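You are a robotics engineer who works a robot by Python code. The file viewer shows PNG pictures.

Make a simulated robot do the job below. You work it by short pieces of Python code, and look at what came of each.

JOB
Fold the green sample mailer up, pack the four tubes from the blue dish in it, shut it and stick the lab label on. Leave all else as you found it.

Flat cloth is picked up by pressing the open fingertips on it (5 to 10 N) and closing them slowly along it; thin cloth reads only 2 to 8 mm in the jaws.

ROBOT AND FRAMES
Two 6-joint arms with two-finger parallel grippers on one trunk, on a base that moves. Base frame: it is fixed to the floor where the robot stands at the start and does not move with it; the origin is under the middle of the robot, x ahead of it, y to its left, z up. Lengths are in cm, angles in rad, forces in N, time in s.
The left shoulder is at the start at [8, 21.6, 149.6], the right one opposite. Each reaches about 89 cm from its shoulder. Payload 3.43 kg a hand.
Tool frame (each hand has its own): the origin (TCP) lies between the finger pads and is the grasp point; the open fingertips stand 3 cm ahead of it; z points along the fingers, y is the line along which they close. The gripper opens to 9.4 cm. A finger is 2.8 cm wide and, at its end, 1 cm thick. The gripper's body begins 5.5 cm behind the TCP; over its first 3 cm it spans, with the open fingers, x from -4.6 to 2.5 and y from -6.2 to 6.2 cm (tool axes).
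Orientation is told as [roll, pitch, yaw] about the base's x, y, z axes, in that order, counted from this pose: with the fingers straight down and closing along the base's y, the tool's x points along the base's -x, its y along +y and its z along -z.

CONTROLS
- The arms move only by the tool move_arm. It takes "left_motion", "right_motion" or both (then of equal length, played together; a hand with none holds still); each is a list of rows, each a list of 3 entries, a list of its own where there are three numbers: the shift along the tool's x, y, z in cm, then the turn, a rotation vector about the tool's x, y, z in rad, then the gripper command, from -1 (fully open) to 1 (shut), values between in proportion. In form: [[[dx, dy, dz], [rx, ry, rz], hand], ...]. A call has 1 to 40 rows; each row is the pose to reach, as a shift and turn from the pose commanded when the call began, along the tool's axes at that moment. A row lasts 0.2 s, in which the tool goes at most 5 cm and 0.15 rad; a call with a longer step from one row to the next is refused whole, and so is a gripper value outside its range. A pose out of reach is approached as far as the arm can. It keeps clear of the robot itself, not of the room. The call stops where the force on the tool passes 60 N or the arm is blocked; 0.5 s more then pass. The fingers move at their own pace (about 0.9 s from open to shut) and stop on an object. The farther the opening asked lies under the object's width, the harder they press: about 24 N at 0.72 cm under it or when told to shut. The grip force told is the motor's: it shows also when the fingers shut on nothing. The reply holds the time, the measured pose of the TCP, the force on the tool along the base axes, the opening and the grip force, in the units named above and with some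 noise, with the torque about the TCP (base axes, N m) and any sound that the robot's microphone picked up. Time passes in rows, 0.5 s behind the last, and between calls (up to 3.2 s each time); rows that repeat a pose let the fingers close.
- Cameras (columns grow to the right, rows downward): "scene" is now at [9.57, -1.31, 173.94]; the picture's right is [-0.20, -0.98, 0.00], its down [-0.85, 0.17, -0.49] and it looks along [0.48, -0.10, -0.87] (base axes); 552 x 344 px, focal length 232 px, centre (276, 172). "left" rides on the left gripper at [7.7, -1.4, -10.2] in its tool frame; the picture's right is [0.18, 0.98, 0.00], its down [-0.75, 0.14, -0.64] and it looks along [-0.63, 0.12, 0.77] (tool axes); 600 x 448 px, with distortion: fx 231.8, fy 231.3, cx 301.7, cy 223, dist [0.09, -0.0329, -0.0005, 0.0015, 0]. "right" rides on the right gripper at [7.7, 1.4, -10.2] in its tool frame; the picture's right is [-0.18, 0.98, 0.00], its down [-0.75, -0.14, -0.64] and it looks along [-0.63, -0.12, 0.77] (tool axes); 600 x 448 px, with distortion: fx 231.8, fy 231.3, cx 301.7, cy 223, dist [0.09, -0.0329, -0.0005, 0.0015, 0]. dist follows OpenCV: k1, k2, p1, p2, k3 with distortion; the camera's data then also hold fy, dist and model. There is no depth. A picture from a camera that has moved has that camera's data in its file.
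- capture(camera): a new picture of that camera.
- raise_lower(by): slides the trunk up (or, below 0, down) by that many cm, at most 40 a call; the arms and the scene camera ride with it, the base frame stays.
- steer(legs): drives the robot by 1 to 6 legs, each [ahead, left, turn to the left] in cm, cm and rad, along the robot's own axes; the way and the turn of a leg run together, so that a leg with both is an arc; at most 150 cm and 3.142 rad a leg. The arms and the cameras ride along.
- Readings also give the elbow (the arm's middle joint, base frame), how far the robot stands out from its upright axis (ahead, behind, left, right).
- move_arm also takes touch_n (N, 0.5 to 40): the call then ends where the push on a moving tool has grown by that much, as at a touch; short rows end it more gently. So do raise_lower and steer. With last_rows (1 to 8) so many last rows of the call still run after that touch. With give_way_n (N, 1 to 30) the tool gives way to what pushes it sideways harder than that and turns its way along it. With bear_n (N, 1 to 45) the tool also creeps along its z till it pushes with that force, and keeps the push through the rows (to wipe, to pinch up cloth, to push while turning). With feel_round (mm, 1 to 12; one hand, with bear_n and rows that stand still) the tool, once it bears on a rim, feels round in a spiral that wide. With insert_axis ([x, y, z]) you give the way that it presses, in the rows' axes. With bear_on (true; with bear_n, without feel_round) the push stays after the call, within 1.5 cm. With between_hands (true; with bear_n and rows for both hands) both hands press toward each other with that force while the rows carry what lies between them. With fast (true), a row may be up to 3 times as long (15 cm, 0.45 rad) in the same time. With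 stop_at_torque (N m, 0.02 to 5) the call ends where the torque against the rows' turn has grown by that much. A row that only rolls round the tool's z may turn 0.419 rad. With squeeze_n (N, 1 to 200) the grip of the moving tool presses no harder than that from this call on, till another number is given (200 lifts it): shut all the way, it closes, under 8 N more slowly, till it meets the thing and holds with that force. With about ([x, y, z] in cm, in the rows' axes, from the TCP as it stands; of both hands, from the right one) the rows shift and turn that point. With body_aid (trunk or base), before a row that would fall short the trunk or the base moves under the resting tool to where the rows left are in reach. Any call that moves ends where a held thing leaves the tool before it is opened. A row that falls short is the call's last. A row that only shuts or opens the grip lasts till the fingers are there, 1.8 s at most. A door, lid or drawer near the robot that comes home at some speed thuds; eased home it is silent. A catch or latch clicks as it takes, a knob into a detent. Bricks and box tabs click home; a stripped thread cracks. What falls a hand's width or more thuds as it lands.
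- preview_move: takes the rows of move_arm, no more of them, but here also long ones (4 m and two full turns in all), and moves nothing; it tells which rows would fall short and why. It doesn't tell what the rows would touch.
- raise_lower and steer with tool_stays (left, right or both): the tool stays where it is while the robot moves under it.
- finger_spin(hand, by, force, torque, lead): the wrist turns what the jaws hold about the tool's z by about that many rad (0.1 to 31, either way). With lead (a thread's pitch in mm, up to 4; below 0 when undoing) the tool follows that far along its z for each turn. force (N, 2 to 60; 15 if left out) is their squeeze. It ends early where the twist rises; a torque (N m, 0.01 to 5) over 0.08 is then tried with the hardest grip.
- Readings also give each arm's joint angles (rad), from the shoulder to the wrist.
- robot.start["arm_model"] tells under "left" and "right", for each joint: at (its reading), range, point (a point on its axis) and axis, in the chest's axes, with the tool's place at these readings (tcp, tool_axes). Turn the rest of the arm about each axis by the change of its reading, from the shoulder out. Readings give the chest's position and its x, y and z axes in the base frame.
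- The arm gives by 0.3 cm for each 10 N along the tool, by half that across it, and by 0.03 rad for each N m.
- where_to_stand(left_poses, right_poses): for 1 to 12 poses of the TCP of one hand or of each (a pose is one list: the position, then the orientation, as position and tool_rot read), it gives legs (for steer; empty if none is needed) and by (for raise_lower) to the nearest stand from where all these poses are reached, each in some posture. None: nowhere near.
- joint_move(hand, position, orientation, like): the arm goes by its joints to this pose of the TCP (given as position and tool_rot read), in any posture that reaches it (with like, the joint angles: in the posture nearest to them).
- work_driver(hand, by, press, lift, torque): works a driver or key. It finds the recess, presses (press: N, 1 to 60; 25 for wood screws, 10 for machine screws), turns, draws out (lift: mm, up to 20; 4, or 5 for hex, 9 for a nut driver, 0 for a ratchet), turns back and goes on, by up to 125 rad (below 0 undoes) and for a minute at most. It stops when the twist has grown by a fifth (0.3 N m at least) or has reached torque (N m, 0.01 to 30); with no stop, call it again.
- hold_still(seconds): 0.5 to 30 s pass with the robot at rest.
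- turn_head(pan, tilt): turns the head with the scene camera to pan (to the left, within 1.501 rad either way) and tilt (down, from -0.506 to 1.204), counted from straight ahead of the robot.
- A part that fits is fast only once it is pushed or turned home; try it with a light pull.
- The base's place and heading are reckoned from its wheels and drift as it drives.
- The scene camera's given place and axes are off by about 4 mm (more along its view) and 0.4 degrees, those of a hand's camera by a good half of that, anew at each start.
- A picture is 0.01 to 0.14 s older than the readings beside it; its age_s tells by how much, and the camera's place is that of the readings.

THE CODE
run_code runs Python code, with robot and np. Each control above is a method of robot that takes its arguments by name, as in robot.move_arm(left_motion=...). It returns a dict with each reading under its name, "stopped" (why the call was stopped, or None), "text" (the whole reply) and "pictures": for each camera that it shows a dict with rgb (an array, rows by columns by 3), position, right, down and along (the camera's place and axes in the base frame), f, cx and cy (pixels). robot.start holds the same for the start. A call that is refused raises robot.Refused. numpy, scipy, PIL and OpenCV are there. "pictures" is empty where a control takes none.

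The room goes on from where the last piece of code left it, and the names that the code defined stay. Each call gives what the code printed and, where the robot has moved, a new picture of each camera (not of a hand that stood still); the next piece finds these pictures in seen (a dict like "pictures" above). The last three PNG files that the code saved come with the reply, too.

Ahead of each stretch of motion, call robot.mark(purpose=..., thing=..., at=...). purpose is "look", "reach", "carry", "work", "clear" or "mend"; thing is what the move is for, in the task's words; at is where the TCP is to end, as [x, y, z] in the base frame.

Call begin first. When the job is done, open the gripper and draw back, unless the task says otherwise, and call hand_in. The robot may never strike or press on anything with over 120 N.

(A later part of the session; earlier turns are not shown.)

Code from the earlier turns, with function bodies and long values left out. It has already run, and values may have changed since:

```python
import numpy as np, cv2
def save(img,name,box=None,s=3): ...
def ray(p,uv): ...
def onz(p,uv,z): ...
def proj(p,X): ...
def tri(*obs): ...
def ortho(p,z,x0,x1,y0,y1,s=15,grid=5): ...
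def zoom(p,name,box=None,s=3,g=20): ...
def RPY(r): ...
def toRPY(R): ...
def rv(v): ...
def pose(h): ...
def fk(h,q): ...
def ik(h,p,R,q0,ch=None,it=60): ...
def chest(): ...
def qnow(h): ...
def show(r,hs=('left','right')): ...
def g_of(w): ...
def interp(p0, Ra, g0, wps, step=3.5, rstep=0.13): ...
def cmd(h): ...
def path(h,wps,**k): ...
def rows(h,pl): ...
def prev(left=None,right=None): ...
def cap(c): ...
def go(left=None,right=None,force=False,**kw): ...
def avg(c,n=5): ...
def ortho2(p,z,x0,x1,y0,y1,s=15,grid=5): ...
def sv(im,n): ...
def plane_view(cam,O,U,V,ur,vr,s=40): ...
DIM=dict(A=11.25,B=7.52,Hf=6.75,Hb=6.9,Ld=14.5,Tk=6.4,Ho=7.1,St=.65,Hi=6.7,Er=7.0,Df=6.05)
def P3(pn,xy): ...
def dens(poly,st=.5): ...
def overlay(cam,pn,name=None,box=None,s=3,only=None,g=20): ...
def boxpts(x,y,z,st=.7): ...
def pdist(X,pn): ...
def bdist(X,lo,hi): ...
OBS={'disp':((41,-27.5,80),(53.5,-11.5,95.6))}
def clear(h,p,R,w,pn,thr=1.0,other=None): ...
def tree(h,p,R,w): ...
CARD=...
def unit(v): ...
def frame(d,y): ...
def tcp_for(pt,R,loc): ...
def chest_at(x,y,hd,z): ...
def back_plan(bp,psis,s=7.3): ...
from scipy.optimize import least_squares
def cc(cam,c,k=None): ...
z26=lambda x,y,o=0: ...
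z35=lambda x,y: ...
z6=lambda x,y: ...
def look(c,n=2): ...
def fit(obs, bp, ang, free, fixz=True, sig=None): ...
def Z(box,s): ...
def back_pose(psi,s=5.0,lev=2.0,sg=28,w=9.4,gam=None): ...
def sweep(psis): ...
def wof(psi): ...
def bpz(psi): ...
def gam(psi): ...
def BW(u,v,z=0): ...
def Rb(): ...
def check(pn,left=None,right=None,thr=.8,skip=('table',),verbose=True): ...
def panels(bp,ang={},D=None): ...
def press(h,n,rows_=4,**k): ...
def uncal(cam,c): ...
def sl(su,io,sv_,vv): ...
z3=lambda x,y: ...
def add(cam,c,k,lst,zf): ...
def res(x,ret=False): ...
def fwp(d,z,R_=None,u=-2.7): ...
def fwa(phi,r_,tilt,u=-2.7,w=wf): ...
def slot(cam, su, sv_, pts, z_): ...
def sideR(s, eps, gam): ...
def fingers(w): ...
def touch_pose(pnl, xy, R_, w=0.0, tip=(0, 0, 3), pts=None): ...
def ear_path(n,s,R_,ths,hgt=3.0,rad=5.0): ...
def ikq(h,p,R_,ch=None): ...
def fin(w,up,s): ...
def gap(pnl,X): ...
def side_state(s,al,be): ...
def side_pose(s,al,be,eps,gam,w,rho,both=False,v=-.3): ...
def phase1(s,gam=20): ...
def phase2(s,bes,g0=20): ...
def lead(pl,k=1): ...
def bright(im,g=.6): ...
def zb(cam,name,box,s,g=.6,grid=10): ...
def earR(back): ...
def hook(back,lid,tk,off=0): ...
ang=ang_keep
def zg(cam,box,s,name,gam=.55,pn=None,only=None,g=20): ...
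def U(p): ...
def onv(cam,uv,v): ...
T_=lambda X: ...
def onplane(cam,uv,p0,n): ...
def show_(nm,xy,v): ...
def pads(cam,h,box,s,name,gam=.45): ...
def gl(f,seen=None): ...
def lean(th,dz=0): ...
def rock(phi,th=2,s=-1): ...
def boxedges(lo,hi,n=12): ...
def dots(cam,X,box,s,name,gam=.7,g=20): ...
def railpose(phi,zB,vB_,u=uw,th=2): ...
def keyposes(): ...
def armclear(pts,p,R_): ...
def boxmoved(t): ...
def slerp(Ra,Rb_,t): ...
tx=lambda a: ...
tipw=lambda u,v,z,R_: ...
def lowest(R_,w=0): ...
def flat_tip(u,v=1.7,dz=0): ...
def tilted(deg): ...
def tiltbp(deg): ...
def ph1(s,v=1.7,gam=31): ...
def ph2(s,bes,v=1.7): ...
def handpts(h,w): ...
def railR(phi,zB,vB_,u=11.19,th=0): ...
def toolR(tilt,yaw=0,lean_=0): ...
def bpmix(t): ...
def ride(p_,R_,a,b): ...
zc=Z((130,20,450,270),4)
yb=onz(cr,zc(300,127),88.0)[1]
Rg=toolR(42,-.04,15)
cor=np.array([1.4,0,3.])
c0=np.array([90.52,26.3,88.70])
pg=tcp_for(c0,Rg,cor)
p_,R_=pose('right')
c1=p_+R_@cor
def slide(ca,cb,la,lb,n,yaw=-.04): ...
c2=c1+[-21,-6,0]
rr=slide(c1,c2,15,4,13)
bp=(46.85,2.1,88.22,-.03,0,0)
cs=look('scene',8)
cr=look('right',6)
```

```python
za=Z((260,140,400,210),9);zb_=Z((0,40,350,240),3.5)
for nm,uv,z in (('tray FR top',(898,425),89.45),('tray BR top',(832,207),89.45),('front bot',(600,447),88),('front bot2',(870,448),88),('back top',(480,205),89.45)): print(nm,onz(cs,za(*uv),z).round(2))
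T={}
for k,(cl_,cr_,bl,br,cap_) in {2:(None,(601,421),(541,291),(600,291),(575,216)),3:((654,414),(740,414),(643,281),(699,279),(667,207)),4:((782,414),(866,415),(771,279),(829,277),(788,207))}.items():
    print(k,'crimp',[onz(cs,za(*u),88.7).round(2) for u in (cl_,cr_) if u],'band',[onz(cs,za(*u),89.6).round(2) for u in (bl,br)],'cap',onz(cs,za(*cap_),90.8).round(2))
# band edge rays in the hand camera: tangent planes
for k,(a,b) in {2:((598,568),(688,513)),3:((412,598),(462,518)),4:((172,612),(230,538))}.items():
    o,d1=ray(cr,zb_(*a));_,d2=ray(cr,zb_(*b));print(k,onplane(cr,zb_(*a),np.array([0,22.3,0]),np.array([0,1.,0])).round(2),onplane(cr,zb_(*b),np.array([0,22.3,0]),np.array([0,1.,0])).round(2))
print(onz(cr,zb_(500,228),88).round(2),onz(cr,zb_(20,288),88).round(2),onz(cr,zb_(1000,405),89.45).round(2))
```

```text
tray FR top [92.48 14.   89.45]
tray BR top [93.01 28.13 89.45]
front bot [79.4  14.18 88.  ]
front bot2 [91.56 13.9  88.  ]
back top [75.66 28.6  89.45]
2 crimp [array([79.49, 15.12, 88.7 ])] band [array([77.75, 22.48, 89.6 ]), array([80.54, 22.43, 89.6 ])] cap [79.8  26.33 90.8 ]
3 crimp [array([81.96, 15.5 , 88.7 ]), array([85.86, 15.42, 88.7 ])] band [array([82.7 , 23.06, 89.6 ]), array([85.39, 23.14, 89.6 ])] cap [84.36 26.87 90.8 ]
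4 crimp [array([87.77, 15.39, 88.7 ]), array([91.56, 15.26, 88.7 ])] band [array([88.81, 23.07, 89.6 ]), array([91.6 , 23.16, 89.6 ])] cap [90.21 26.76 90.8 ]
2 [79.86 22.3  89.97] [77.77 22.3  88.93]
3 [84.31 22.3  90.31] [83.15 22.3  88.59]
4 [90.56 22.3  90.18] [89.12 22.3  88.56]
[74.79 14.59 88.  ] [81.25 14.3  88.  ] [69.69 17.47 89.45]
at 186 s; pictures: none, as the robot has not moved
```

```python
TB={1:(np.array([73.2,23.35]),-.07),2:(np.array([79.15,22.45]),-.19),3:(np.array([84.05,23.1]),-.035),4:(np.array([90.2,23.1]),-.05)}
def grasp(k,dz=0,lean_=0,dx=0):
    b,yw=TB[k];Q=toolR(24,yw,lean_);ax=np.array([-np.sin(yw),np.cos(yw)]);c=np.r_[b-ax*2.07,88.68+dz]+[dx,0,0]
    return tcp_for(c,Q,cor),Q
p_,R_=pose('right');Q=grasp(1)[1]
rr=[(p_,R_,g_of(1.1))]
rr+=interp(p_,R_,g_of(1.1),[(p_+[-.1,0,1.6],R_,g_of(1.2)),(p_+[.6,.3,3.6],slerp(R_,Q,.35),g_of(2.4)),(grasp(1,3.6)[0],Q,g_of(3.9),2)])
check(panels(bp,ang),right=rr,thr=.3)
robot.mark(purpose="reach",thing="first tube",at=np.round(grasp(1)[0],1).tolist())
r=go(None,rr)
cr=look('right',6)
def tubepts(b,yw,z0=88.2):
    ax=np.array([-np.sin(yw),np.cos(yw),0]);sd=np.array([np.cos(yw),np.sin(yw),0]);c=np.r_[b,z0+1.42];X=[]
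    for s_ in (-.6,.6):
        for a in np.linspace(0,2*np.pi,24): X.append(c+ax*s_+1.4*(np.cos(a)*sd+np.sin(a)*np.array([0,0,1])))
    for t in np.linspace(-1.9,1.9,12): X.append(np.r_[b,z0+.25]-ax*7.9+sd*t)
    return np.array(X)
dots(cr,np.vstack([tubepts(*TB[k]) for k in TB]),(20,0,420,260),3,'a.png',gam=.9)
```

```text
1 right [69.4 19.5 93.4] ['body/dR 0.0']
n 5 {'right': array([-0.13,  0.92,  0.75, -0.08, -1.25,  0.19])}
t 187.4 stopped None base [57.89, -57.09, 1.557] chest [57.73, -57.13, 134.09]
right [73.17, 21.5, 95.58] [0.0, -0.421, 1.493] F [0.0, 0.5, 0.3] T [-0.05, 0.02, -0.05] w 3.84 g 0.1 q [-0.124, 0.916, 0.0, 0.744, -0.08, -1.246, 0.195]
>> right joints allow a turn about the tool's z of: [2.793, -3.142]
at 187 s; pictures: scene, right, a.png
```

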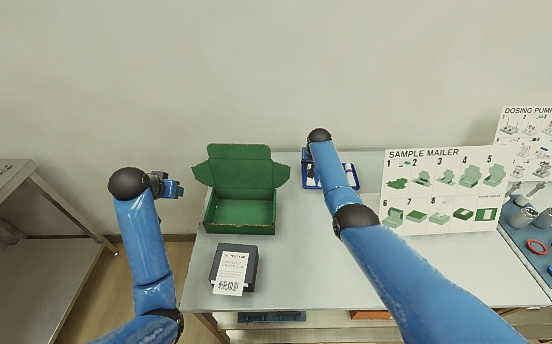

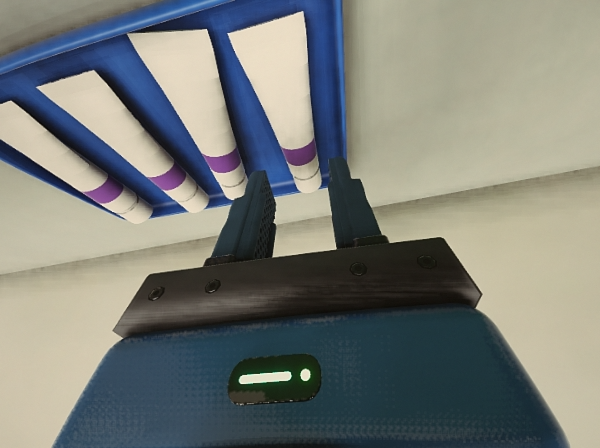

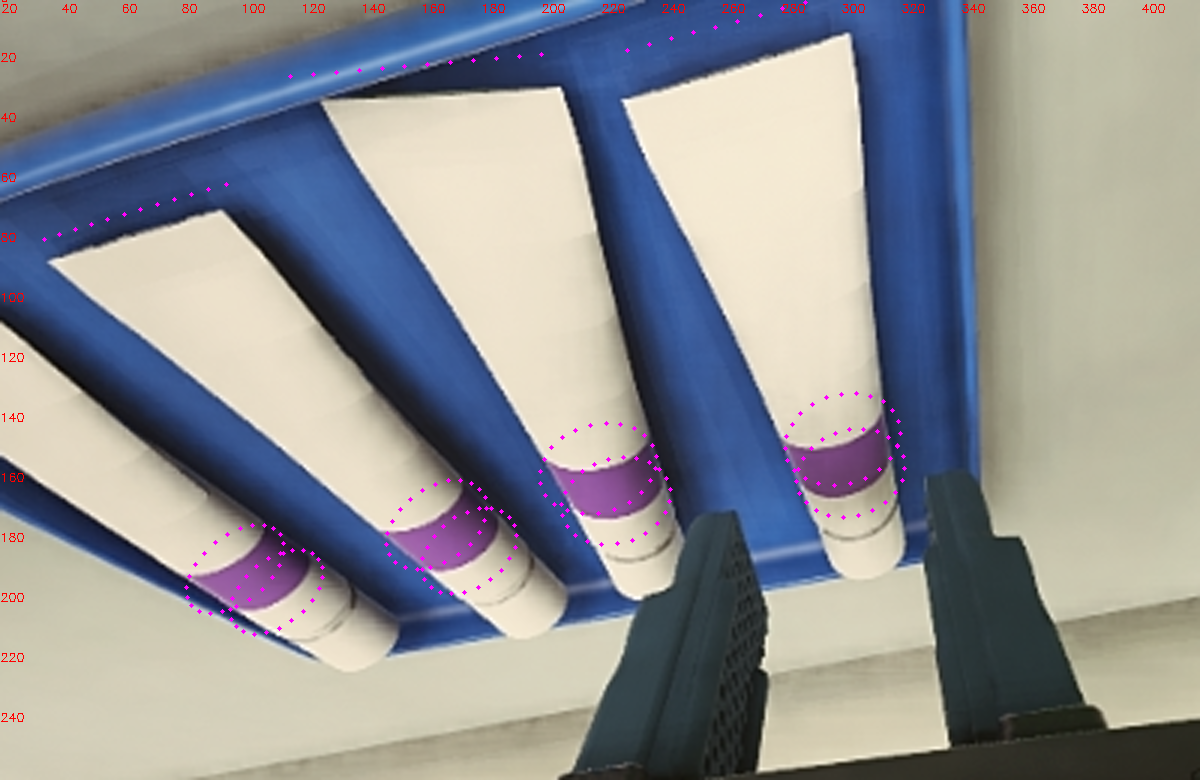

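```python
zc=Z((20,0,420,260),3)
print('T3 crimp L',tri((cs,za(654,414)),(cr,zc(223,210))),'R',tri((cs,za(740,414)),(cr,zc(48,260))))
print('T2 crimp R',tri((cs,za(601,421)),(cr,zc(322,100))))
for k,(a,b) in {1:((850,34),(622,100)),2:((562,87),(322,100)),3:((223,210),(48,260))}.items(): print(k,'crimp',onz(cr,zc(*a),89.25).round(2),onz(cr,zc(*b),89.25).round(2))
for k,(a,b) in {1:((881,420),(783,443)),2:((650,440),(545,460)),3:((465,492),(386,533)),4:((268,535),(190,577))}.items():
    o,d1=ray(cr,zc(*a));_,d2=ray(cr,zc(*b));m=unit(d1+d2);half=np.arccos(d1@d2)/2
    X=o+m*(89.42-o[2])/m[2];print(k,'band front ring',X.round(2),'r',round(np.linalg.norm(X-o)*np.sin(half),2))
for k,a in {1:(865,578),2:(640,598),3:(525,637),4:(355,670)}.items(): print(k,'cap top',onz(cr,zc(*a),90.55).round(2))
cs2=look('scene',6);overlay(cs2,panels(bp,ang),'a.png',box=(175,130,305,250),s=8)
```

```text
T3 crimp L (array([81.93, 15.38, 88.88]), [0.03, 0.03]) R (array([85.84, 15.39, 88.67]), [0.05, 0.05])
T2 crimp R (array([79.2 , 14.63, 89.04]), [0.21, 0.21])
1 crimp [71.22 15.71 89.25] [74.71 15.54 89.25]
2 crimp [75.46 15.17 89.25] [78.85 14.43 89.25]
3 crimp [81.65 15.26 89.25] [85.13 15.12 89.25]
1 band front ring [73.38 22.67 89.42] r 1.2
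2 band front ring [78.85 21.54 89.42] r 1.22
3 band front ring [84.13 22.23 89.42] r 1.06
4 band front ring [90.06 22.22 89.42] r 1.0
1 cap top [73.71 27.44 90.55]
2 cap top [80.28 26.16 90.55]
3 cap top [84.68 27.01 90.55]
4 cap top [90.79 27.03 90.55]
at 187 s; pictures: a.png
```

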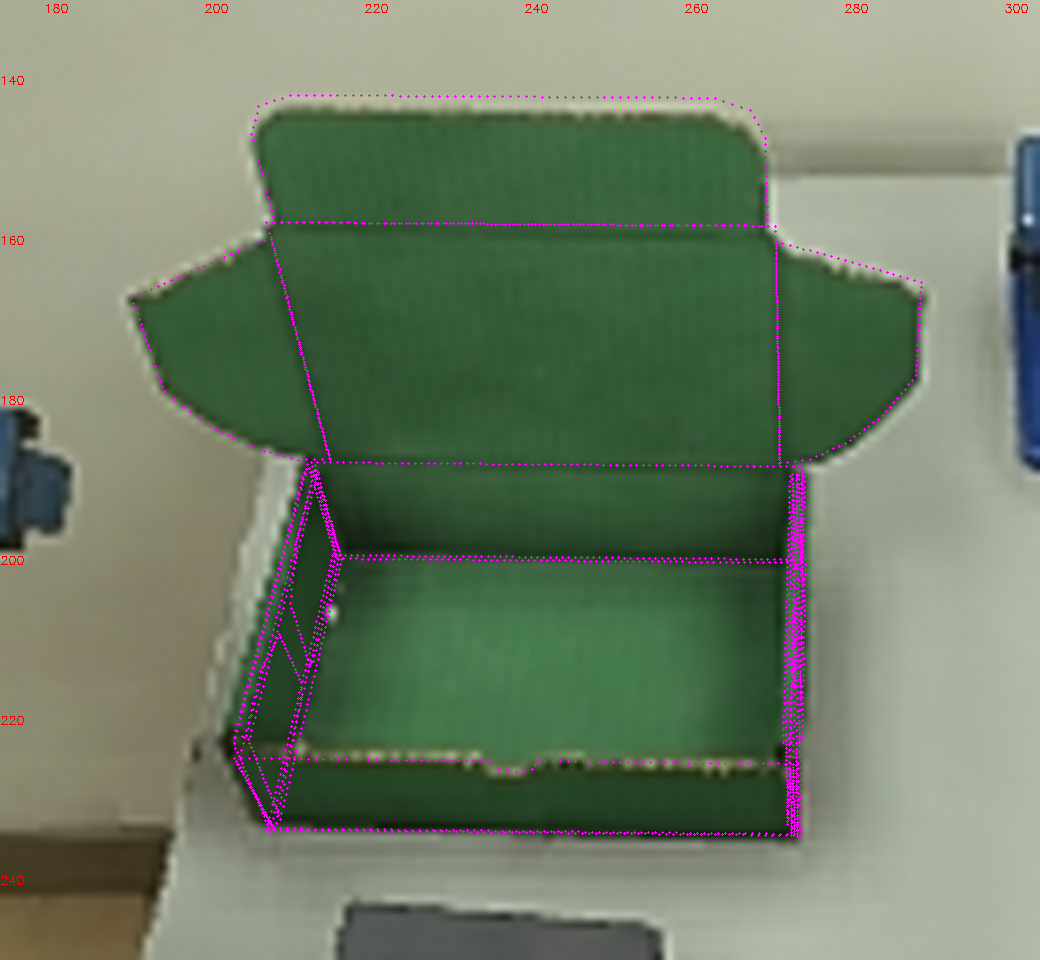

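```python
TB={1:(np.array([73.43,23.3]),-.06),2:(np.array([79.0,22.15]),-.24),3:(np.array([84.2,22.85]),-.06),4:(np.array([90.15,22.85]),-.07)}
bp=(46.75,2.05,88.22,-.03,0,0)
def grasp(k,dz=0,lean_=0,dx=0):
    b,yw=TB[k];Q=toolR(24,yw,lean_);ax=np.array([-np.sin(yw),np.cos(yw)]);c=np.r_[b-ax*1.9,88.6+dz]+[dx,0,0]
    return tcp_for(c,Q,cor),Q
def place(u,dz=0,v=0.1,lean_=0):
    Q=toolR(24,bp[3],lean_);c=BW(u,v,0);c[2]=88.72+dz;return tcp_for(c,Q,cor),Q
def tube_in_hand():
    p_,Q=grasp(1);b,yw=TB[1];ax=np.array([-np.sin(yw),np.cos(yw),0]);sd=np.array([np.cos(yw),np.sin(yw),0]);X=[]
    for s_ in np.linspace(-7.5,4.2,16):
        t=np.clip(-s_/7.5,0,1)
        for a in np.linspace(0,2*np.pi,10): X.append(np.r_[b,89.42-.6*t]+ax*s_+(1.22+.7*t)*np.cos(a)*sd+1.22*(1-.9*t)*np.sin(a)*np.array([0,0,1]))
    return (np.array(X)-p_)@Q
TH=tube_in_hand()
def minclear(rows_,pn,tube=True,w=None):
    best={}
    for p_,Q,g in rows_:
        H=handpts('right',w or (1-g)*4.7);H['body']=H['body'][np.abs(H['body'][:,1])<5.3]
        if tube:H['tube']=TH
        for k,X in H.items():
            X=X@Q.T+p_
            for n,q in list(pn.items())+[('card',CARD)]:
                if n!='base': d=pdist(X,q).min();best[(k,n)]=min(best.get((k,n),9),d)
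            best[(k,'disp')]=min(best.get((k,'disp'),9),bdist(X,*OBS['disp']).min())
    return sorted([(round(float(v),1),k) for k,v in best.items()])[:4]
def carry(u,lean_=0):
    p_,Q=cmd('right');pe,Qe=place(u,0,lean_=lean_);hi=place(u,8.6,-.1,lean_)[0]
    v1=np.array([min(p_[0]-3,76),11,hi[2]-1.5]);v2=np.array([65.5,hi[1]+.9,hi[2]+.3])
    return path('right',[(p_+[0,-.2,1.5],Q,1.0),(p_+[-.3,-1.5,4.2],Q,1.0),(v1,slerp(Q,Qe,.5),1.0),(v2,Qe,1.0),(hi+[2.2,0,.2],Qe,1.0),(hi+[0,0,-1.5],Qe,1.0),(pe+[0,0,2.2],Qe,1.0),(pe+[0,0,.6],Qe,1.0),(pe,Qe,1.0)],step=4.4)
pg,Q=grasp(1)
rr=path('right',[(pg+[0,0,1.6],Q,g_of(3.6)),(pg+[0,0,.4],Q,g_of(3.6)),(pg,Q,g_of(3.6))])+[(pg,Q,1.0)]
robot.mark(purpose="reach",thing="first tube",at=np.round(pg,1).tolist())
r=go(None,rr,squeeze_n=10)
rr=carry(-6.7);mc=minclear(rr,panels(bp,ang),w=2.5);print(len(rr),mc)
if 2.0<r['right_width']<3.1 and mc[0][0]>.4:
    robot.mark(purpose="carry",thing="first tube",at=np.round(rr[-1][0],1).tolist())
    r=go(None,rr)
```

```text
t 189.2 stopped None base [57.89, -57.09, 1.557] chest [57.7, -57.15, 134.1]
right [73.35, 21.41, 91.9] [-0.005, -0.418, 1.509] F [-0.4, -0.3, 0.4] T [0.03, -0.02, 0.01] w 2.79 g 8.9 q [-0.12, 0.939, 0.0, 0.585, -0.08, -1.114, 0.188]
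>> right joints allow a turn about the tool's z of: [2.793, -3.142]
19 [(0.1, ('tube', 'dR')), (0.5, ('tube', 'lid')), (0.6, ('body', 'dR')), (1.0, ('body', 'iL'))]
at 189 s; pictures: scene, right
```

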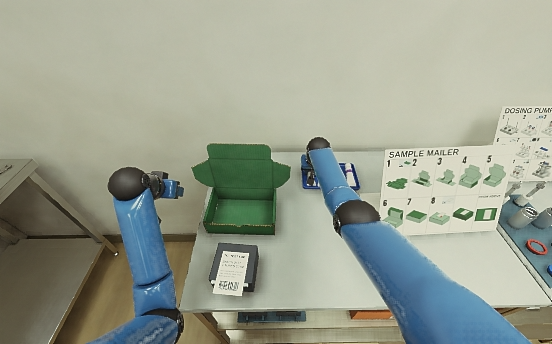

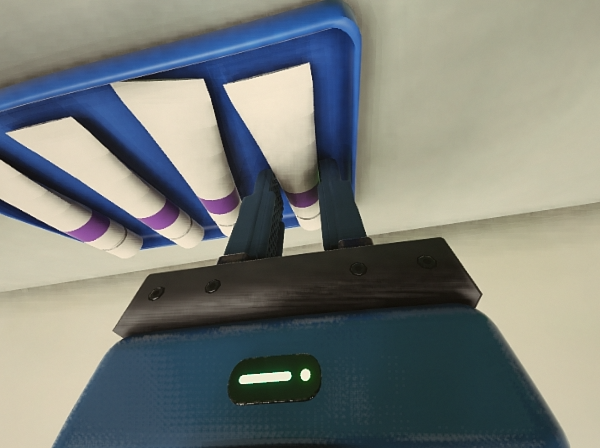

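```python
def carry(u,lean_=0):
    p_,Q=cmd('right');pe,Qe=place(u,0,lean_=lean_);hi=place(u,8.8,-1.7,lean_)[0]
    v1=np.array([min(p_[0]-1.8,77),10,hi[2]-1.5]);v2=np.array([66.5,hi[1]+.6,hi[2]+.3])
    return path('right',[(p_+[0,-.2,1.5],Q,1.0),(p_+[-.3,-1.5,4.2],Q,1.0),(v1,slerp(Q,Qe,.5),1.0),((v1+v2)/2+[1.2,-1.5,.5],slerp(Q,Qe,.8),1.0),(v2,Qe,1.0),(hi+[2.2,0,.2],Qe,1.0),(place(u,7.0,-.5,lean_)[0],Qe,1.0),(place(u,3.0,-.1,lean_)[0],Qe,1.0),(pe+[0,0,.8],Qe,1.0),(pe,Qe,1.0)],step=4.6)
rr=carry(-6.7);mc=minclear(rr,panels(bp,ang),w=2.8);print(len(rr),mc)
if mc[0][0]>.55:
    robot.mark(purpose="carry",thing="first tube",at=np.round(rr[-1][0],1).tolist())
    r=go(None,rr)
```

```text
19 [(1.0, ('body', 'iL')), (1.0, ('body', 'oL')), (1.1, ('body', 'sL')), (1.1, ('tube', 'back'))]
t 193.5 stopped None base [57.89, -57.09, 1.559] chest [57.69, -57.13, 134.1]
right [40.08, 2.27, 92.14] [-0.001, -0.415, 1.548] F [0.0, -0.5, 0.4] T [0.0, -0.01, -0.01] w 2.79 g 9.4 q [-0.752, 0.726, 0.0, 1.002, -0.286, -1.426, 0.759]
>> right joints allow a turn about the tool's z of: [2.094, -3.665]
at 194 s; pictures: scene, right
```

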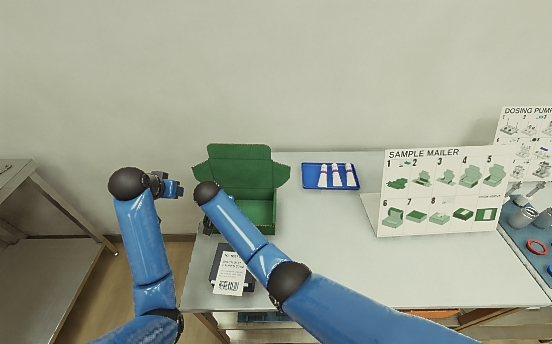

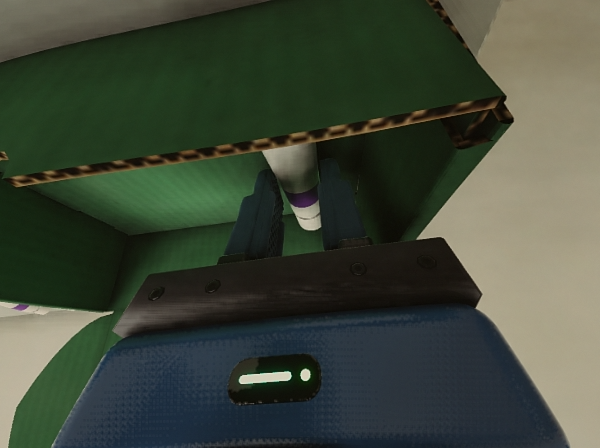

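```python
def fetch(k,lean_=0,dx=0,w=3.7,tail=None):
    p_,Q=cmd('right');pg,Qg=grasp(k,0,lean_,dx);g=g_of(w)
    up=p_+[.15,-.6,7.8]
    rr=[(p_+[0,0,-.12],Q,g_of(3.45))]
    wps=[(p_+[0,0,2.5],Q,g_of(3.45)),(up-[0,0,1.2],Q,g_of(3.45)),(up+[3.2,-.3,.6],Q,g),(np.array([max(66.5,up[0]+8),2.2,100.]),slerp(Q,Qg,.2),g),(np.array([min(pg[0]-3.5,77),10,98.6]),slerp(Q,Qg,.7),g),(pg+[-.6-lean_*.07,-1.5,4.6],Qg,g)]
    wps+=tail or [(pg+[0,-.1,1.9],Qg,g),(pg+[0,0,.5],Qg,g),(pg,Qg,g)]
    rr+=interp(rr[0][0],Q,g_of(3.45),wps,step=4.6)
    return rr+[(rr[-1][0],Qg,1.0)]
def cycle(k,u,name,lean_=0,**kw):
    rr=fetch(k,lean_,**kw);mc=minclear(rr[1:-1],panels(bp,ang),tube=False);print(len(rr),mc)
    if mc[0][0]<.5: return
    robot.mark(purpose="reach",thing=name,at=np.round(rr[-1][0],1).tolist())
    r=go(None,rr)
    if r['stopped'] or not 2.3<r['right_width']<3.1: return
    rr=carry(u,lean_);mc=minclear(rr,panels(bp,ang),w=2.8);print(len(rr),mc)
    if mc[0][0]<.5: return
    robot.mark(purpose="carry",thing=name,at=np.round(rr[-1][0],1).tolist())
    return go(None,rr)
r=cycle(2,-2.2,"second tube")
```

```text
20 [(0.9, ('f+', 'sL')), (1.1, ('f+', 'iL')), (1.3, ('f+', 'efL')), (1.5, ('f+', 'oL'))]
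t 198.8 stopped None base [57.88, -57.09, 1.557] chest [57.7, -57.13, 134.09]
right [78.61, 20.24, 91.86] [0.002, -0.421, 1.327] F [0.2, -0.3, -0.1] T [-0.01, 0.03, 0.02] w 2.85 g 9.6 q [-0.059, 0.855, 0.0, 0.75, -0.122, -1.203, 0.309]
>> right joints allow a turn about the tool's z of: [2.618, -3.316]
18 [(1.1, ('tube', 'back')), (1.9, ('tube', 'front')), (2.0, ('tube', 'lid')), (2.1, ('tube', 'dR'))]
t 203.0 stopped None base [57.88, -57.09, 1.559] chest [57.7, -57.14, 134.1]
right [44.67, 2.26, 91.98] [-0.001, -0.421, 1.542] F [0.4, 0.6, -0.9] T [-0.03, -0.01, 0.01] w 2.85 g 9.0 q [-0.693, 0.618, 0.0, 1.194, -0.271, -1.485, 0.686]
>> right joints allow a turn about the tool's z of: [2.269, -3.665]
at 203 s; pictures: scene, right
```

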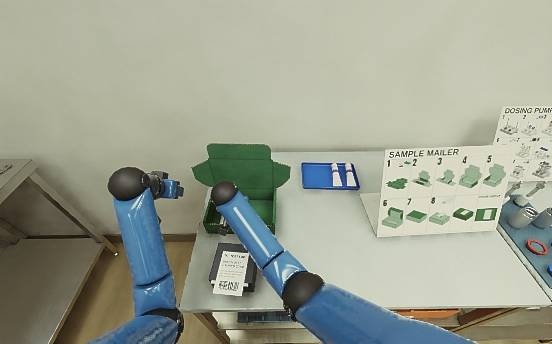

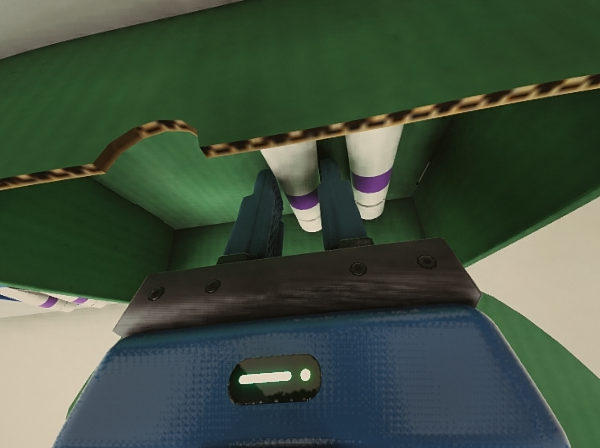

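```python
rr=fetch(3);check({},right=rr[-8:-1],thr=.3)
r=cycle(3,2.25,"third tube")
cs=look('scene',8);dots(cs,np.array([[90.15,22.85,90.6],[92.4,22.85,89.45]]),(290,150,380,200),12,'a.png',gam=.9,g=10)
```

```text
n 7 {'right': array([ 0.05,  0.89,  0.68,  0.  , -1.15, -0.01])}
19 [(1.8, ('f+', 'iR')), (1.8, ('f-', 'iR')), (1.8, ('f-', 'oR')), (1.9, ('f+', 'sR'))]
t 208.0 stopped None base [57.88, -57.09, 1.557] chest [57.7, -57.13, 134.1]
right [83.97, 21.05, 91.86] [0.004, -0.422, 1.514] F [0.1, -0.3, -0.1] T [-0.02, -0.02, -0.01] w 2.8 g 8.6 q [0.052, 0.892, 0.0, 0.677, 0.009, -1.147, -0.014]
>> right joints allow a turn about the tool's z of: [2.967, -2.967]
17 [(1.1, ('tube', 'back')), (1.9, ('tube', 'front')), (2.0, ('tube', 'lid')), (2.3, ('tube', 'dR'))]
t 211.8 stopped None base [57.88, -57.09, 1.559] chest [57.69, -57.13, 134.1]
right [48.9, 2.33, 92.03] [0.0, -0.413, 1.536] F [0.3, 0.1, -0.6] T [-0.04, -0.01, -0.01] w 2.8 g 8.7 q [-0.628, 0.541, 0.0, 1.33, -0.244, -1.534, 0.614]
>> right joints allow a turn about the tool's z of: [2.269, -3.491]
at 212 s; pictures: scene, right, a.png
```

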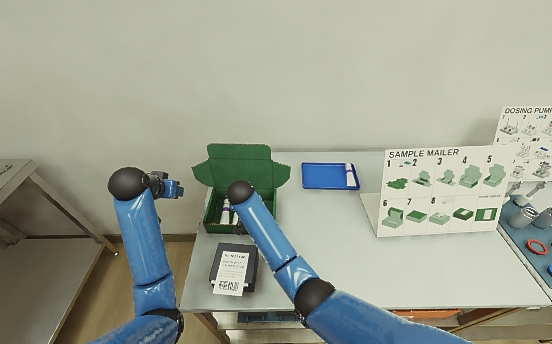

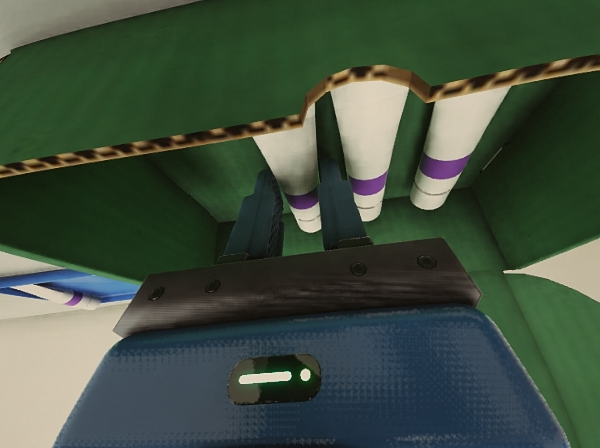

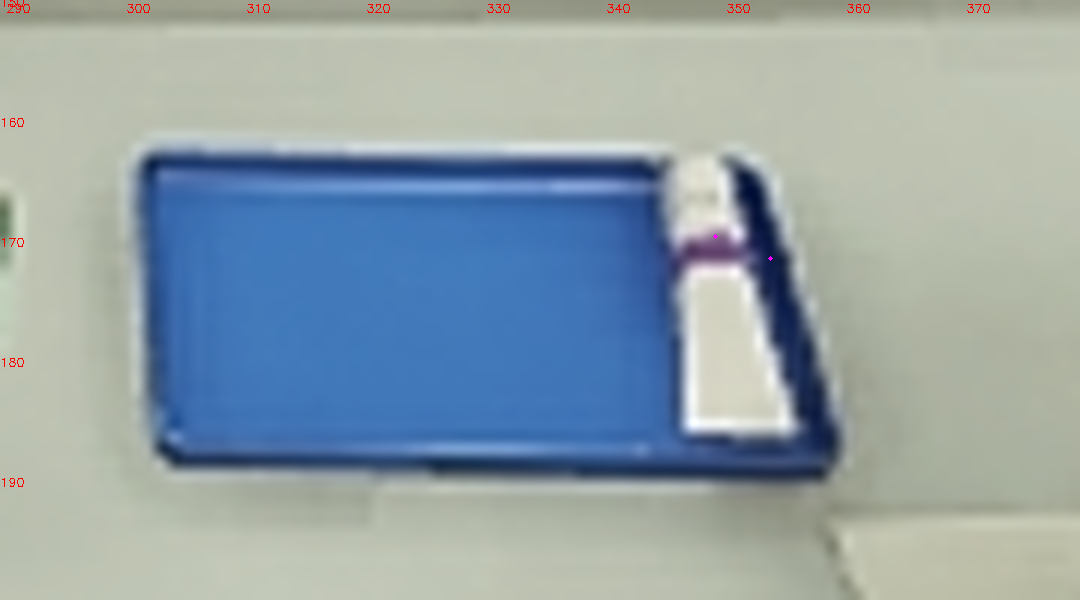

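```python
G4=lambda dz,dx:(*grasp(4,dz,8,dx),g_of(3.6))
tail=[G4(2.2,-.15),G4(.9,-.1),G4(.7,-.6),G4(.3,-.7),G4(.1,-.72)]
rr=fetch(4,8,w=3.6,tail=tail);check({},right=rr[-10:-1],thr=.1)
mc=minclear(rr[1:-1],panels(bp,ang),tube=False);print(len(rr),mc)
print(min(armclear(ikq('right',a,b)[2],a,b)[0] for a,b,g in rr[-10:]))
if mc[0][0]>.5:
    robot.mark(purpose="reach",thing="fourth tube",at=np.round(rr[-1][0],1).tolist())
    r=go(None,rr)
```

```text
4 right [89.4 21.  94.1] ['arm/card 6.6']
5 right [89.5 21.  92.8] ['arm/card 6.7']
n 9 {'right': array([ 0.09,  0.92,  0.62, -0.13, -1.12, -0.03])}
21 [(1.8, ('f+', 'iR')), (1.9, ('f+', 'oR')), (1.9, ('f+', 'sR')), (1.9, ('f-', 'iR'))]
6.694766380197417
t 217.3 stopped None base [57.88, -57.09, 1.557] chest [57.7, -57.15, 134.1]
right [88.95, 21.03, 92.16] [-0.151, -0.419, 1.568] F [-0.7, -1.1, 0.4] T [0.07, 0.02, 0.0] w 2.76 g 8.6 q [0.087, 0.916, 0.0, 0.632, -0.124, -1.121, -0.037]
>> right joints allow a turn about the tool's z of: [2.967, -2.967]
at 217 s; pictures: scene, right
```

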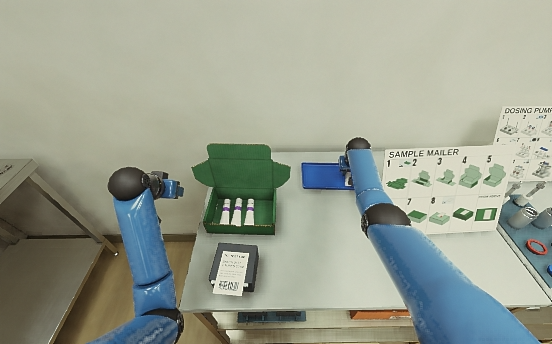

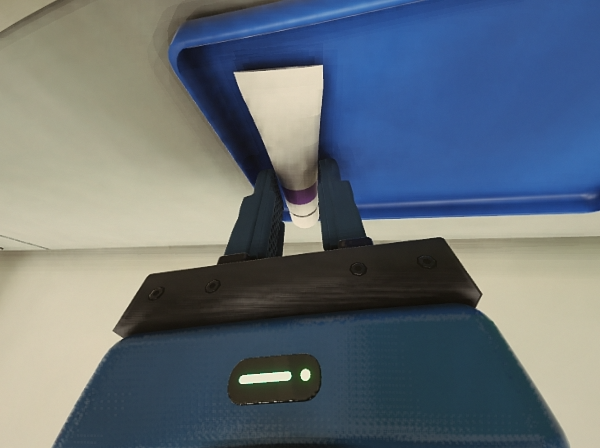

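```python
rr=[(a+[0,0,.15],b,g) for a,b,g in carry(6.85,8)];mc=minclear(rr,panels(bp,ang),w=2.8);print(len(rr),mc)
ac=min(armclear(ikq('right',a,b)[2],a,b)[0] for a,b,g in rr[:8]);print(ac)
if mc[0][0]>.5 and ac>6:
    robot.mark(purpose="carry",thing="fourth tube",at=np.round(rr[-1][0],1).tolist())
    r=go(None,rr)
    cs=look('scene',8)
    za=Z((290,150,380,200),12);dots(cs,[],(290,150,380,200),12,'a.png',gam=.9,g=10)
```

```text
17 [(1.1, ('tube', 'back')), (1.5, ('f-', 'sR')), (1.6, ('f-', 'iR')), (1.7, ('body', 'iR'))]
6.946369633672071
t 221.1 stopped None base [57.89, -57.09, 1.559] chest [57.69, -57.15, 134.1]
right [53.12, 2.03, 92.15] [-0.16, -0.414, 1.604] F [0.2, -0.6, -0.6] T [-0.01, -0.04, 0.02] w 2.76 g 9.4 q [-0.611, 0.513, 0.0, 1.365, -0.354, -1.606, 0.538]
>> right joints allow a turn about the tool's z of: [2.443, -3.491]
at 221 s; pictures: scene, right, a.png
```

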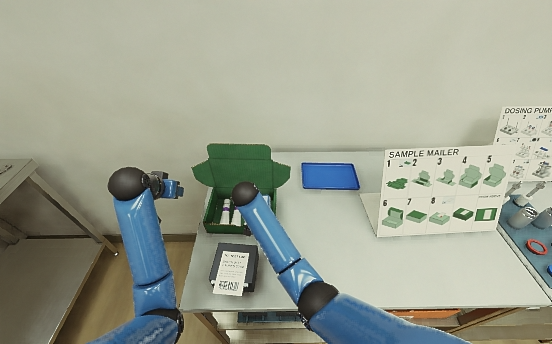

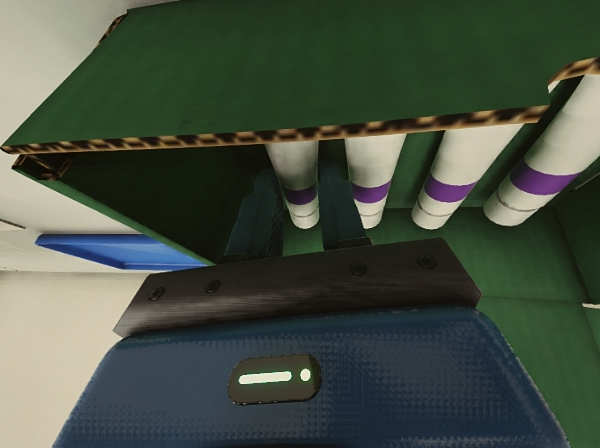

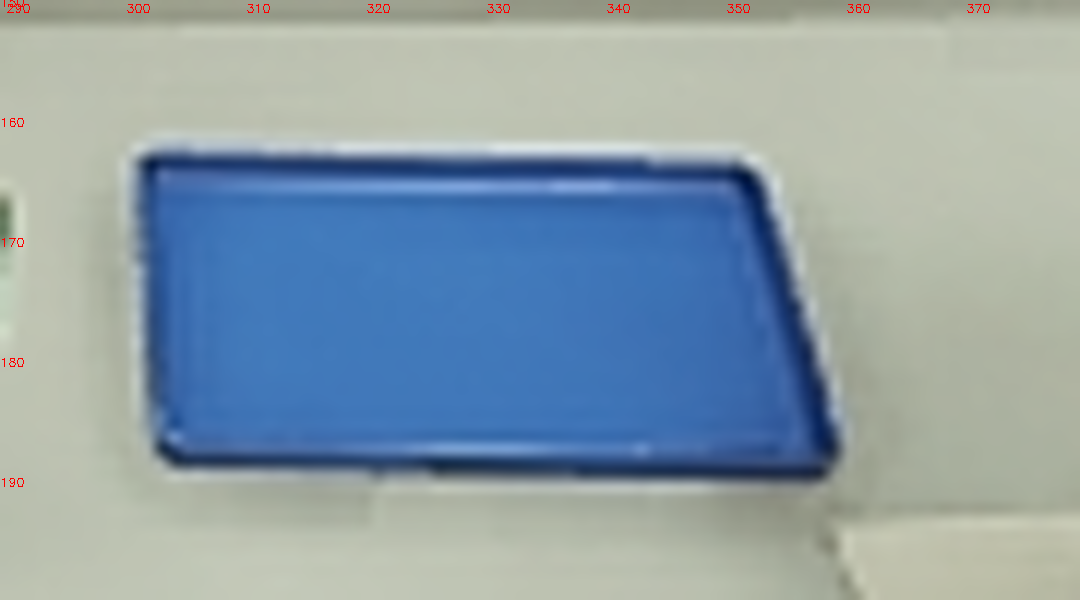

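```python
p_,Q=cmd('right');Qg=toolR(42,-.03,3);pg=tcp_for(c2+[.1,0,-.05],Qg,cor);g=g_of(1.7)
rr=[(p_+[0,0,-.15],Q,g_of(3.4))]
rr+=interp(rr[0][0],Q,g_of(3.4),[(p_+[-.3,0,2.5],Q,g_of(3.4)),(p_+[-.8,-.6,6.8],Q,g_of(3.4)),(p_+[2.6,-.9,8.4],Q,g_of(3)),(np.array([66,2,100.]),slerp(Q,Qg,.3),g_of(2.4)),(np.array([72,9,97.5]),slerp(Q,Qg,.7),g),(pg+[1.3,-2,2.6],Qg,g),(pg+[.15,-.4,1.4],Qg,g),(pg+[0,0,.3],Qg,g),(pg,Qg,g)],step=4.6)
rr+=[(pg,Qg,1.0)]
mc=minclear(rr[1:-1],panels(bp,ang),tube=False);print(len(rr),mc)
pnn=panels(bp,ang);print([round(float(pdist(np.linspace(pts[2],pts[4],12),pnn['dR']).min()),1) for pts in [ikq('right',a,b)[2] for a,b,g_ in rr[-8:]]])
```

```text
16 [(0.6, ('body', 'dR')), (1.6, ('f-', 'iR')), (1.6, ('f-', 'sR')), (1.7, ('f+', 'iR'))]
[17.1, 15.9, 12.2, 8.8, 6.6, 6.1, 6.0, 6.0]
at 221 s; pictures: none, as the robot has not moved
```

```python
robot.mark(purpose="reach",thing="blue dish (its left rim)",at=np.round(pg,1).tolist())
r=go(None,rr,squeeze_n=7)
if not r['stopped'] and .15<r['right_width']<.8:
    p_,R_=pose('right');ca=p_+R_@cor;cb=np.array([90.7,26.3,ca[2]+.03]);print(ca)
    rr=[]
    for k in range(1,13):
        t=k/12;s_=t*t*(3-2*t);c_=ca+(cb-ca)*np.array([s_,min(1,s_*1.25),s_]);Q=toolR(42,-.03+.012*s_,np.interp(c_[0],[72,86],[3,12]))
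        rr.append((tcp_for(c_,Q,cor),Q,1.0))
    ac=min(armclear(ikq('right',a,b)[2],a,b)[0] for a,b,g_ in rr[-4:]);print(ac)
    if ac>5.8:
        robot.mark(purpose="carry",thing="blue dish (back to its place)",at=np.round(rr[-1][0],1).tolist())
        r=go(None,rr)
```

```text
t 225.4 stopped None base [57.88, -57.09, 1.557] chest [57.7, -57.17, 134.1]
right [69.43, 19.47, 91.67] [-0.066, -0.733, 1.577] F [0.7, -1.0, 0.8] T [0.05, 0.11, -0.02] w 0.24 g 23.5 q [-0.216, 0.637, 0.0, 1.035, -0.237, -0.97, 0.283]
>> right joints allow a turn about the tool's z of: [2.618, -3.142]
[69.622 20.434 88.509]
6.486641587309794
t 228.2 stopped None base [57.89, -57.09, 1.557] chest [57.68, -57.17, 134.09]
right [89.99, 25.48, 91.54] [-0.273, -0.716, 1.743] F [-0.7, 0.3, 1.9] T [0.0, 0.11, 0.0] w 0.46 g 8.5 q [0.105, 0.911, 0.0, 0.506, -0.129, -0.668, -0.117]
>> right joints allow a turn about the tool's z of: [3.142, -2.793]
at 228 s; pictures: scene, right
```

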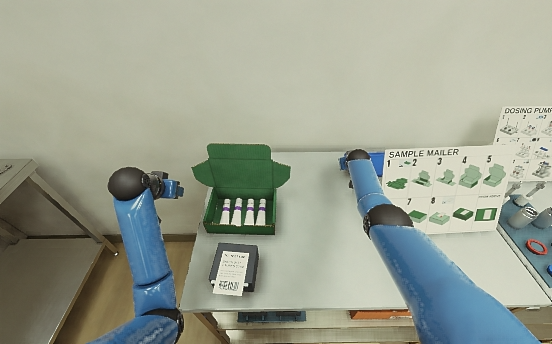

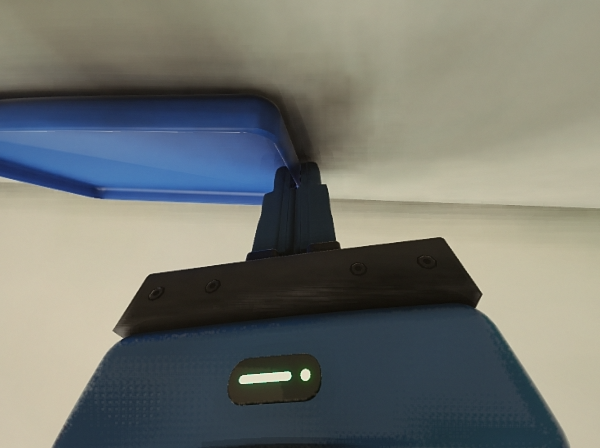

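```python
cs=look('scene',16);cr=look('right',6);cl=look('left',8)
for uv in ((200,96),(100,97),(20,99),(284,120)): print(onz(cr,uv,88.0).round(2))
overlay(cs,{},'a.png',box=(180,135,300,245),s=9);overlay(cl,{},'b.png',box=(0,0,300,380),s=3)
print(pose('left'))
```

```text
[93.49 20.63 88.  ]
[97.99 20.74 88.  ]
[102.19  20.82  88.  ]
[90.49 22.22 88.  ]
(array([ 26.38,  -0.59, 105.91]), array([[-0.054, -0.999, -0.006],
       [-0.814,  0.04 ,  0.58 ],
       [-0.579,  0.036, -0.815]]))
at 228 s; pictures: a.png, b.png
```

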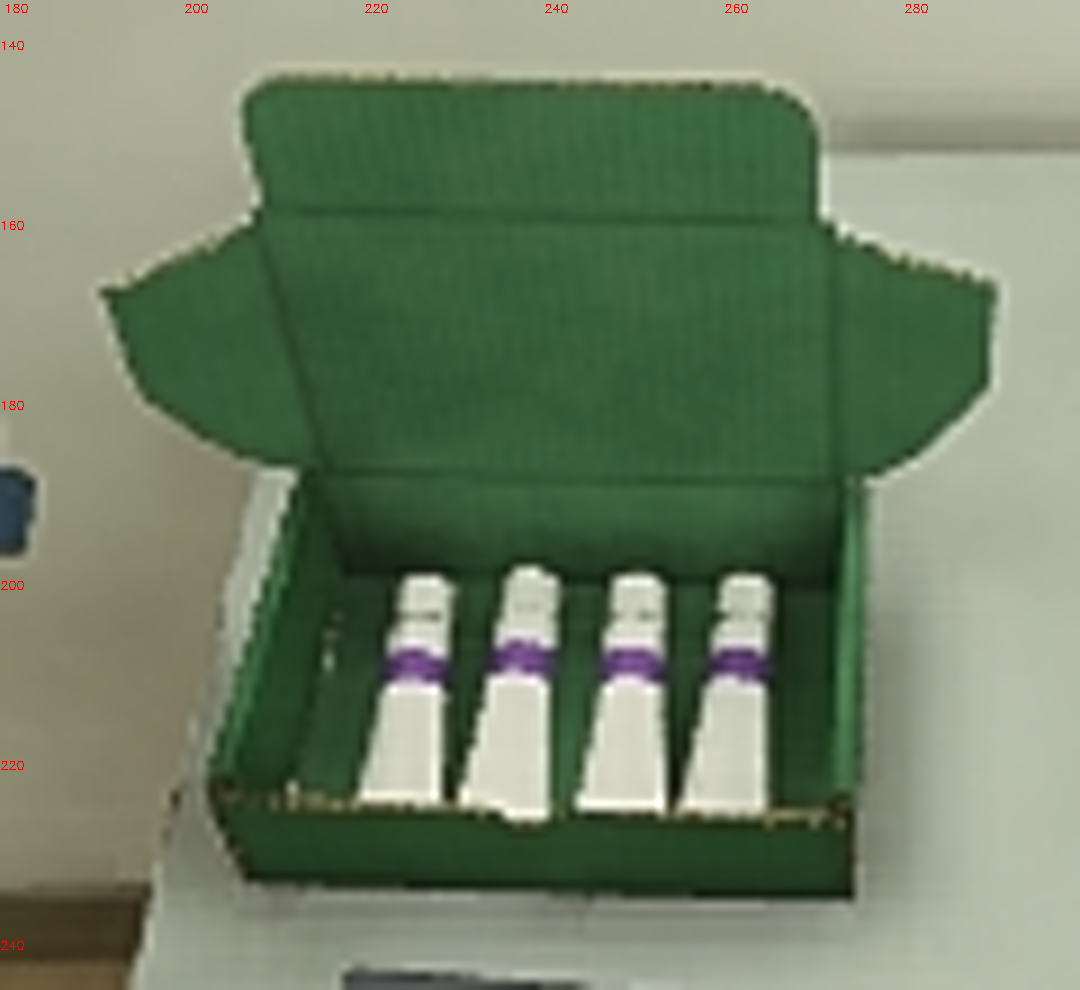

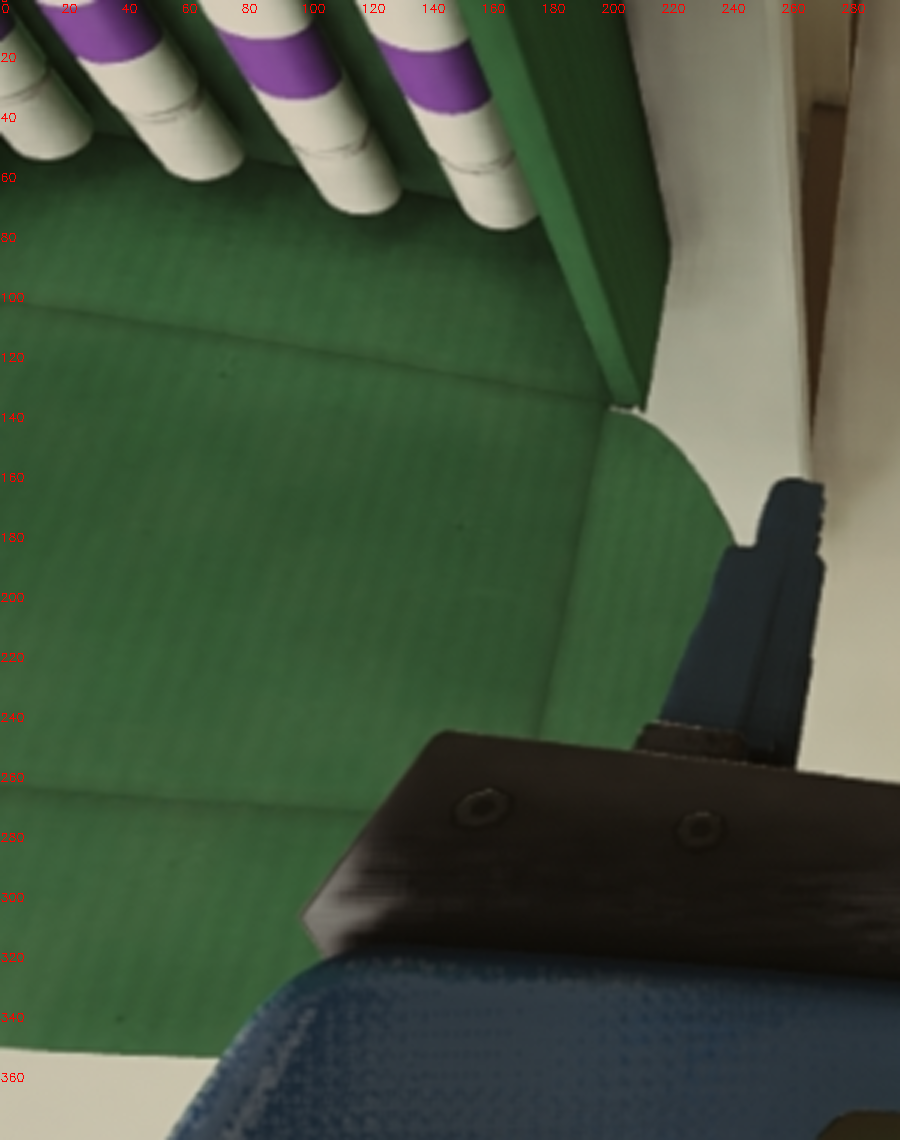

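```python
def fitl(pts,lines,bp_,ang_,free,dims=()):
    keys={'x':0,'y':1,'z':2,'yaw':3,'rx':4,'ry':5}
    x0=np.array([bp_[keys[k]] if k in keys else ang_.get(k,0) for k in free]+[DIM[k] for k in dims],float)
    def un(x):
        b=list(bp_);a=dict(ang_);D=dict(DIM)
        for k,v in zip(free,x):
            if k in keys:b[keys[k]]=v
            else:a[k]=v
        for k,v in zip(dims,x[len(free):]):D[k]=v
        return tuple(b),a,D
    def res(x):
        b,a,D=un(x);pn=panels(b,a,D);o=[]
        for cam,n,l,uv in pts:
            l=l(D) if callable(l) else l;o+=list(proj(cam,P3(pn[n],l))[0]-uv)
        for cam,n,l,uv in lines:
            l0,l1=l(D) if callable(l) else l
            X0,X1=P3(pn[n],l0),P3(pn[n],l1);oo,d=ray(cam,uv);nn=unit(np.cross(X0-oo,X1-oo));o.append(232*(nn@d))
        return np.r_[o,(x-x0)*np.r_[np.full(len(free),.01),np.full(len(dims),1.)]]
    f=least_squares(res,x0,loss='soft_l1');b,a,D=un(f.x)
    print('fit',np.round(b,3),{k:round(float(a[k]),1) for k in free if k in a},{k:round(D[k],2) for k in dims},'res',res(f.x)[:2*len(pts)+len(lines)].round(1))
    return b,a,D
zs=Z((180,135,300,245),9);z3=Z((0,0,300,380),3)
pts=[(cs,'dL',lambda D:(11.7,D['Df']),zs(101,291)),(cs,'dR',lambda D:(-11.7,D['Df']),zs(998,287)),(cs,'dR',lambda D:(-6.2,D['Df']),zs(990,383)),(cs,'dL',lambda D:(6.2,D['Df']),zs(143,397)),
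(cs,'lid',lambda D:(D['l'],D['Ld']),zs(826,222)),(cs,'lid',lambda D:(-D['l'],D['Ld']),zs(257,210)),(cs,'lid',lambda D:(D['l'],0),zs(840,483)),(cs,'lid',lambda D:(-D['l'],0),zs(325,469)),
(cs,'oR',(7.43,0,-.24),zs(856,897)),(cs,'oL',(-7.43,0,-.24),zs(246,882)),
(cl,'lid',lambda D:(-D['l'],0),z3(609,404)),(cl,'oL',(7.43,0,-.24),z3(671,243)),(cl,'oL',(7.43,6.98,-.24),z3(646,409))]
tk=lambda D:((-9,D['Tk']),(9,D['Tk']));cr_=lambda D:((-9,D['Ld']),(9,D['Ld']));ft=lambda D:((-9,D['Hf'],-.12),(9,D['Hf'],-.12))
lines=[(cl,'lid',cr_,z3(0,786)),(cl,'lid',cr_,z3(374,810)),(cl,'tuck',tk,z3(0,1047)),(cl,'tuck',tk,z3(215,1057)),(cl,'lid',lambda D:((-D['l'],0),(-D['l'],9)),z3(541,738)),(cl,'lid',((-9,0),(9,0)),z3(30,305)),
(cs,'tuck',tk,zs(350,76)),(cs,'tuck',tk,zs(700,83)),(cs,'front',ft,zs(330,803)),(cs,'front',ft,zs(780,819))]
b1,a1,D1=fitl(pts,lines,bp,ang,['x','y','yaw','back','lid','tuck','dL','dR','front'],('Ld','Tk','Hb'))
pn=panels(b1,a1,D1);overlay(cs,pn,'a.png',box=(180,135,300,245),s=9);overlay(cl,pn,'b.png',box=(0,0,300,380),s=3)
```

```text
fit [46.714  2.164 88.22  -0.051  0.     0.   ] {'back': 87.6, 'lid': 2.5, 'tuck': 1.0, 'dL': 16.5, 'dR': 1.5, 'front': 84.6} {'Ld': np.float64(14.49), 'Tk': np.float64(6.35), 'Hb': np.float64(6.94)} res [ 0.4  0.3 -0.5 -0.3 -0.3  0.3 -0.1 -0.3  0.3 -0.  -0.2 -0.1 -0.7 -0.1
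  0.5  0.  -0.5  0.3  0.2 -0.  -0.1 -0.2  0.6  0.3 -0.3 -0.3 -0.2  0.1
  0.  -0.  -0.2  0.3  0.  -0.   0.2 -0.2]
at 228 s; pictures: a.png, b.png
```

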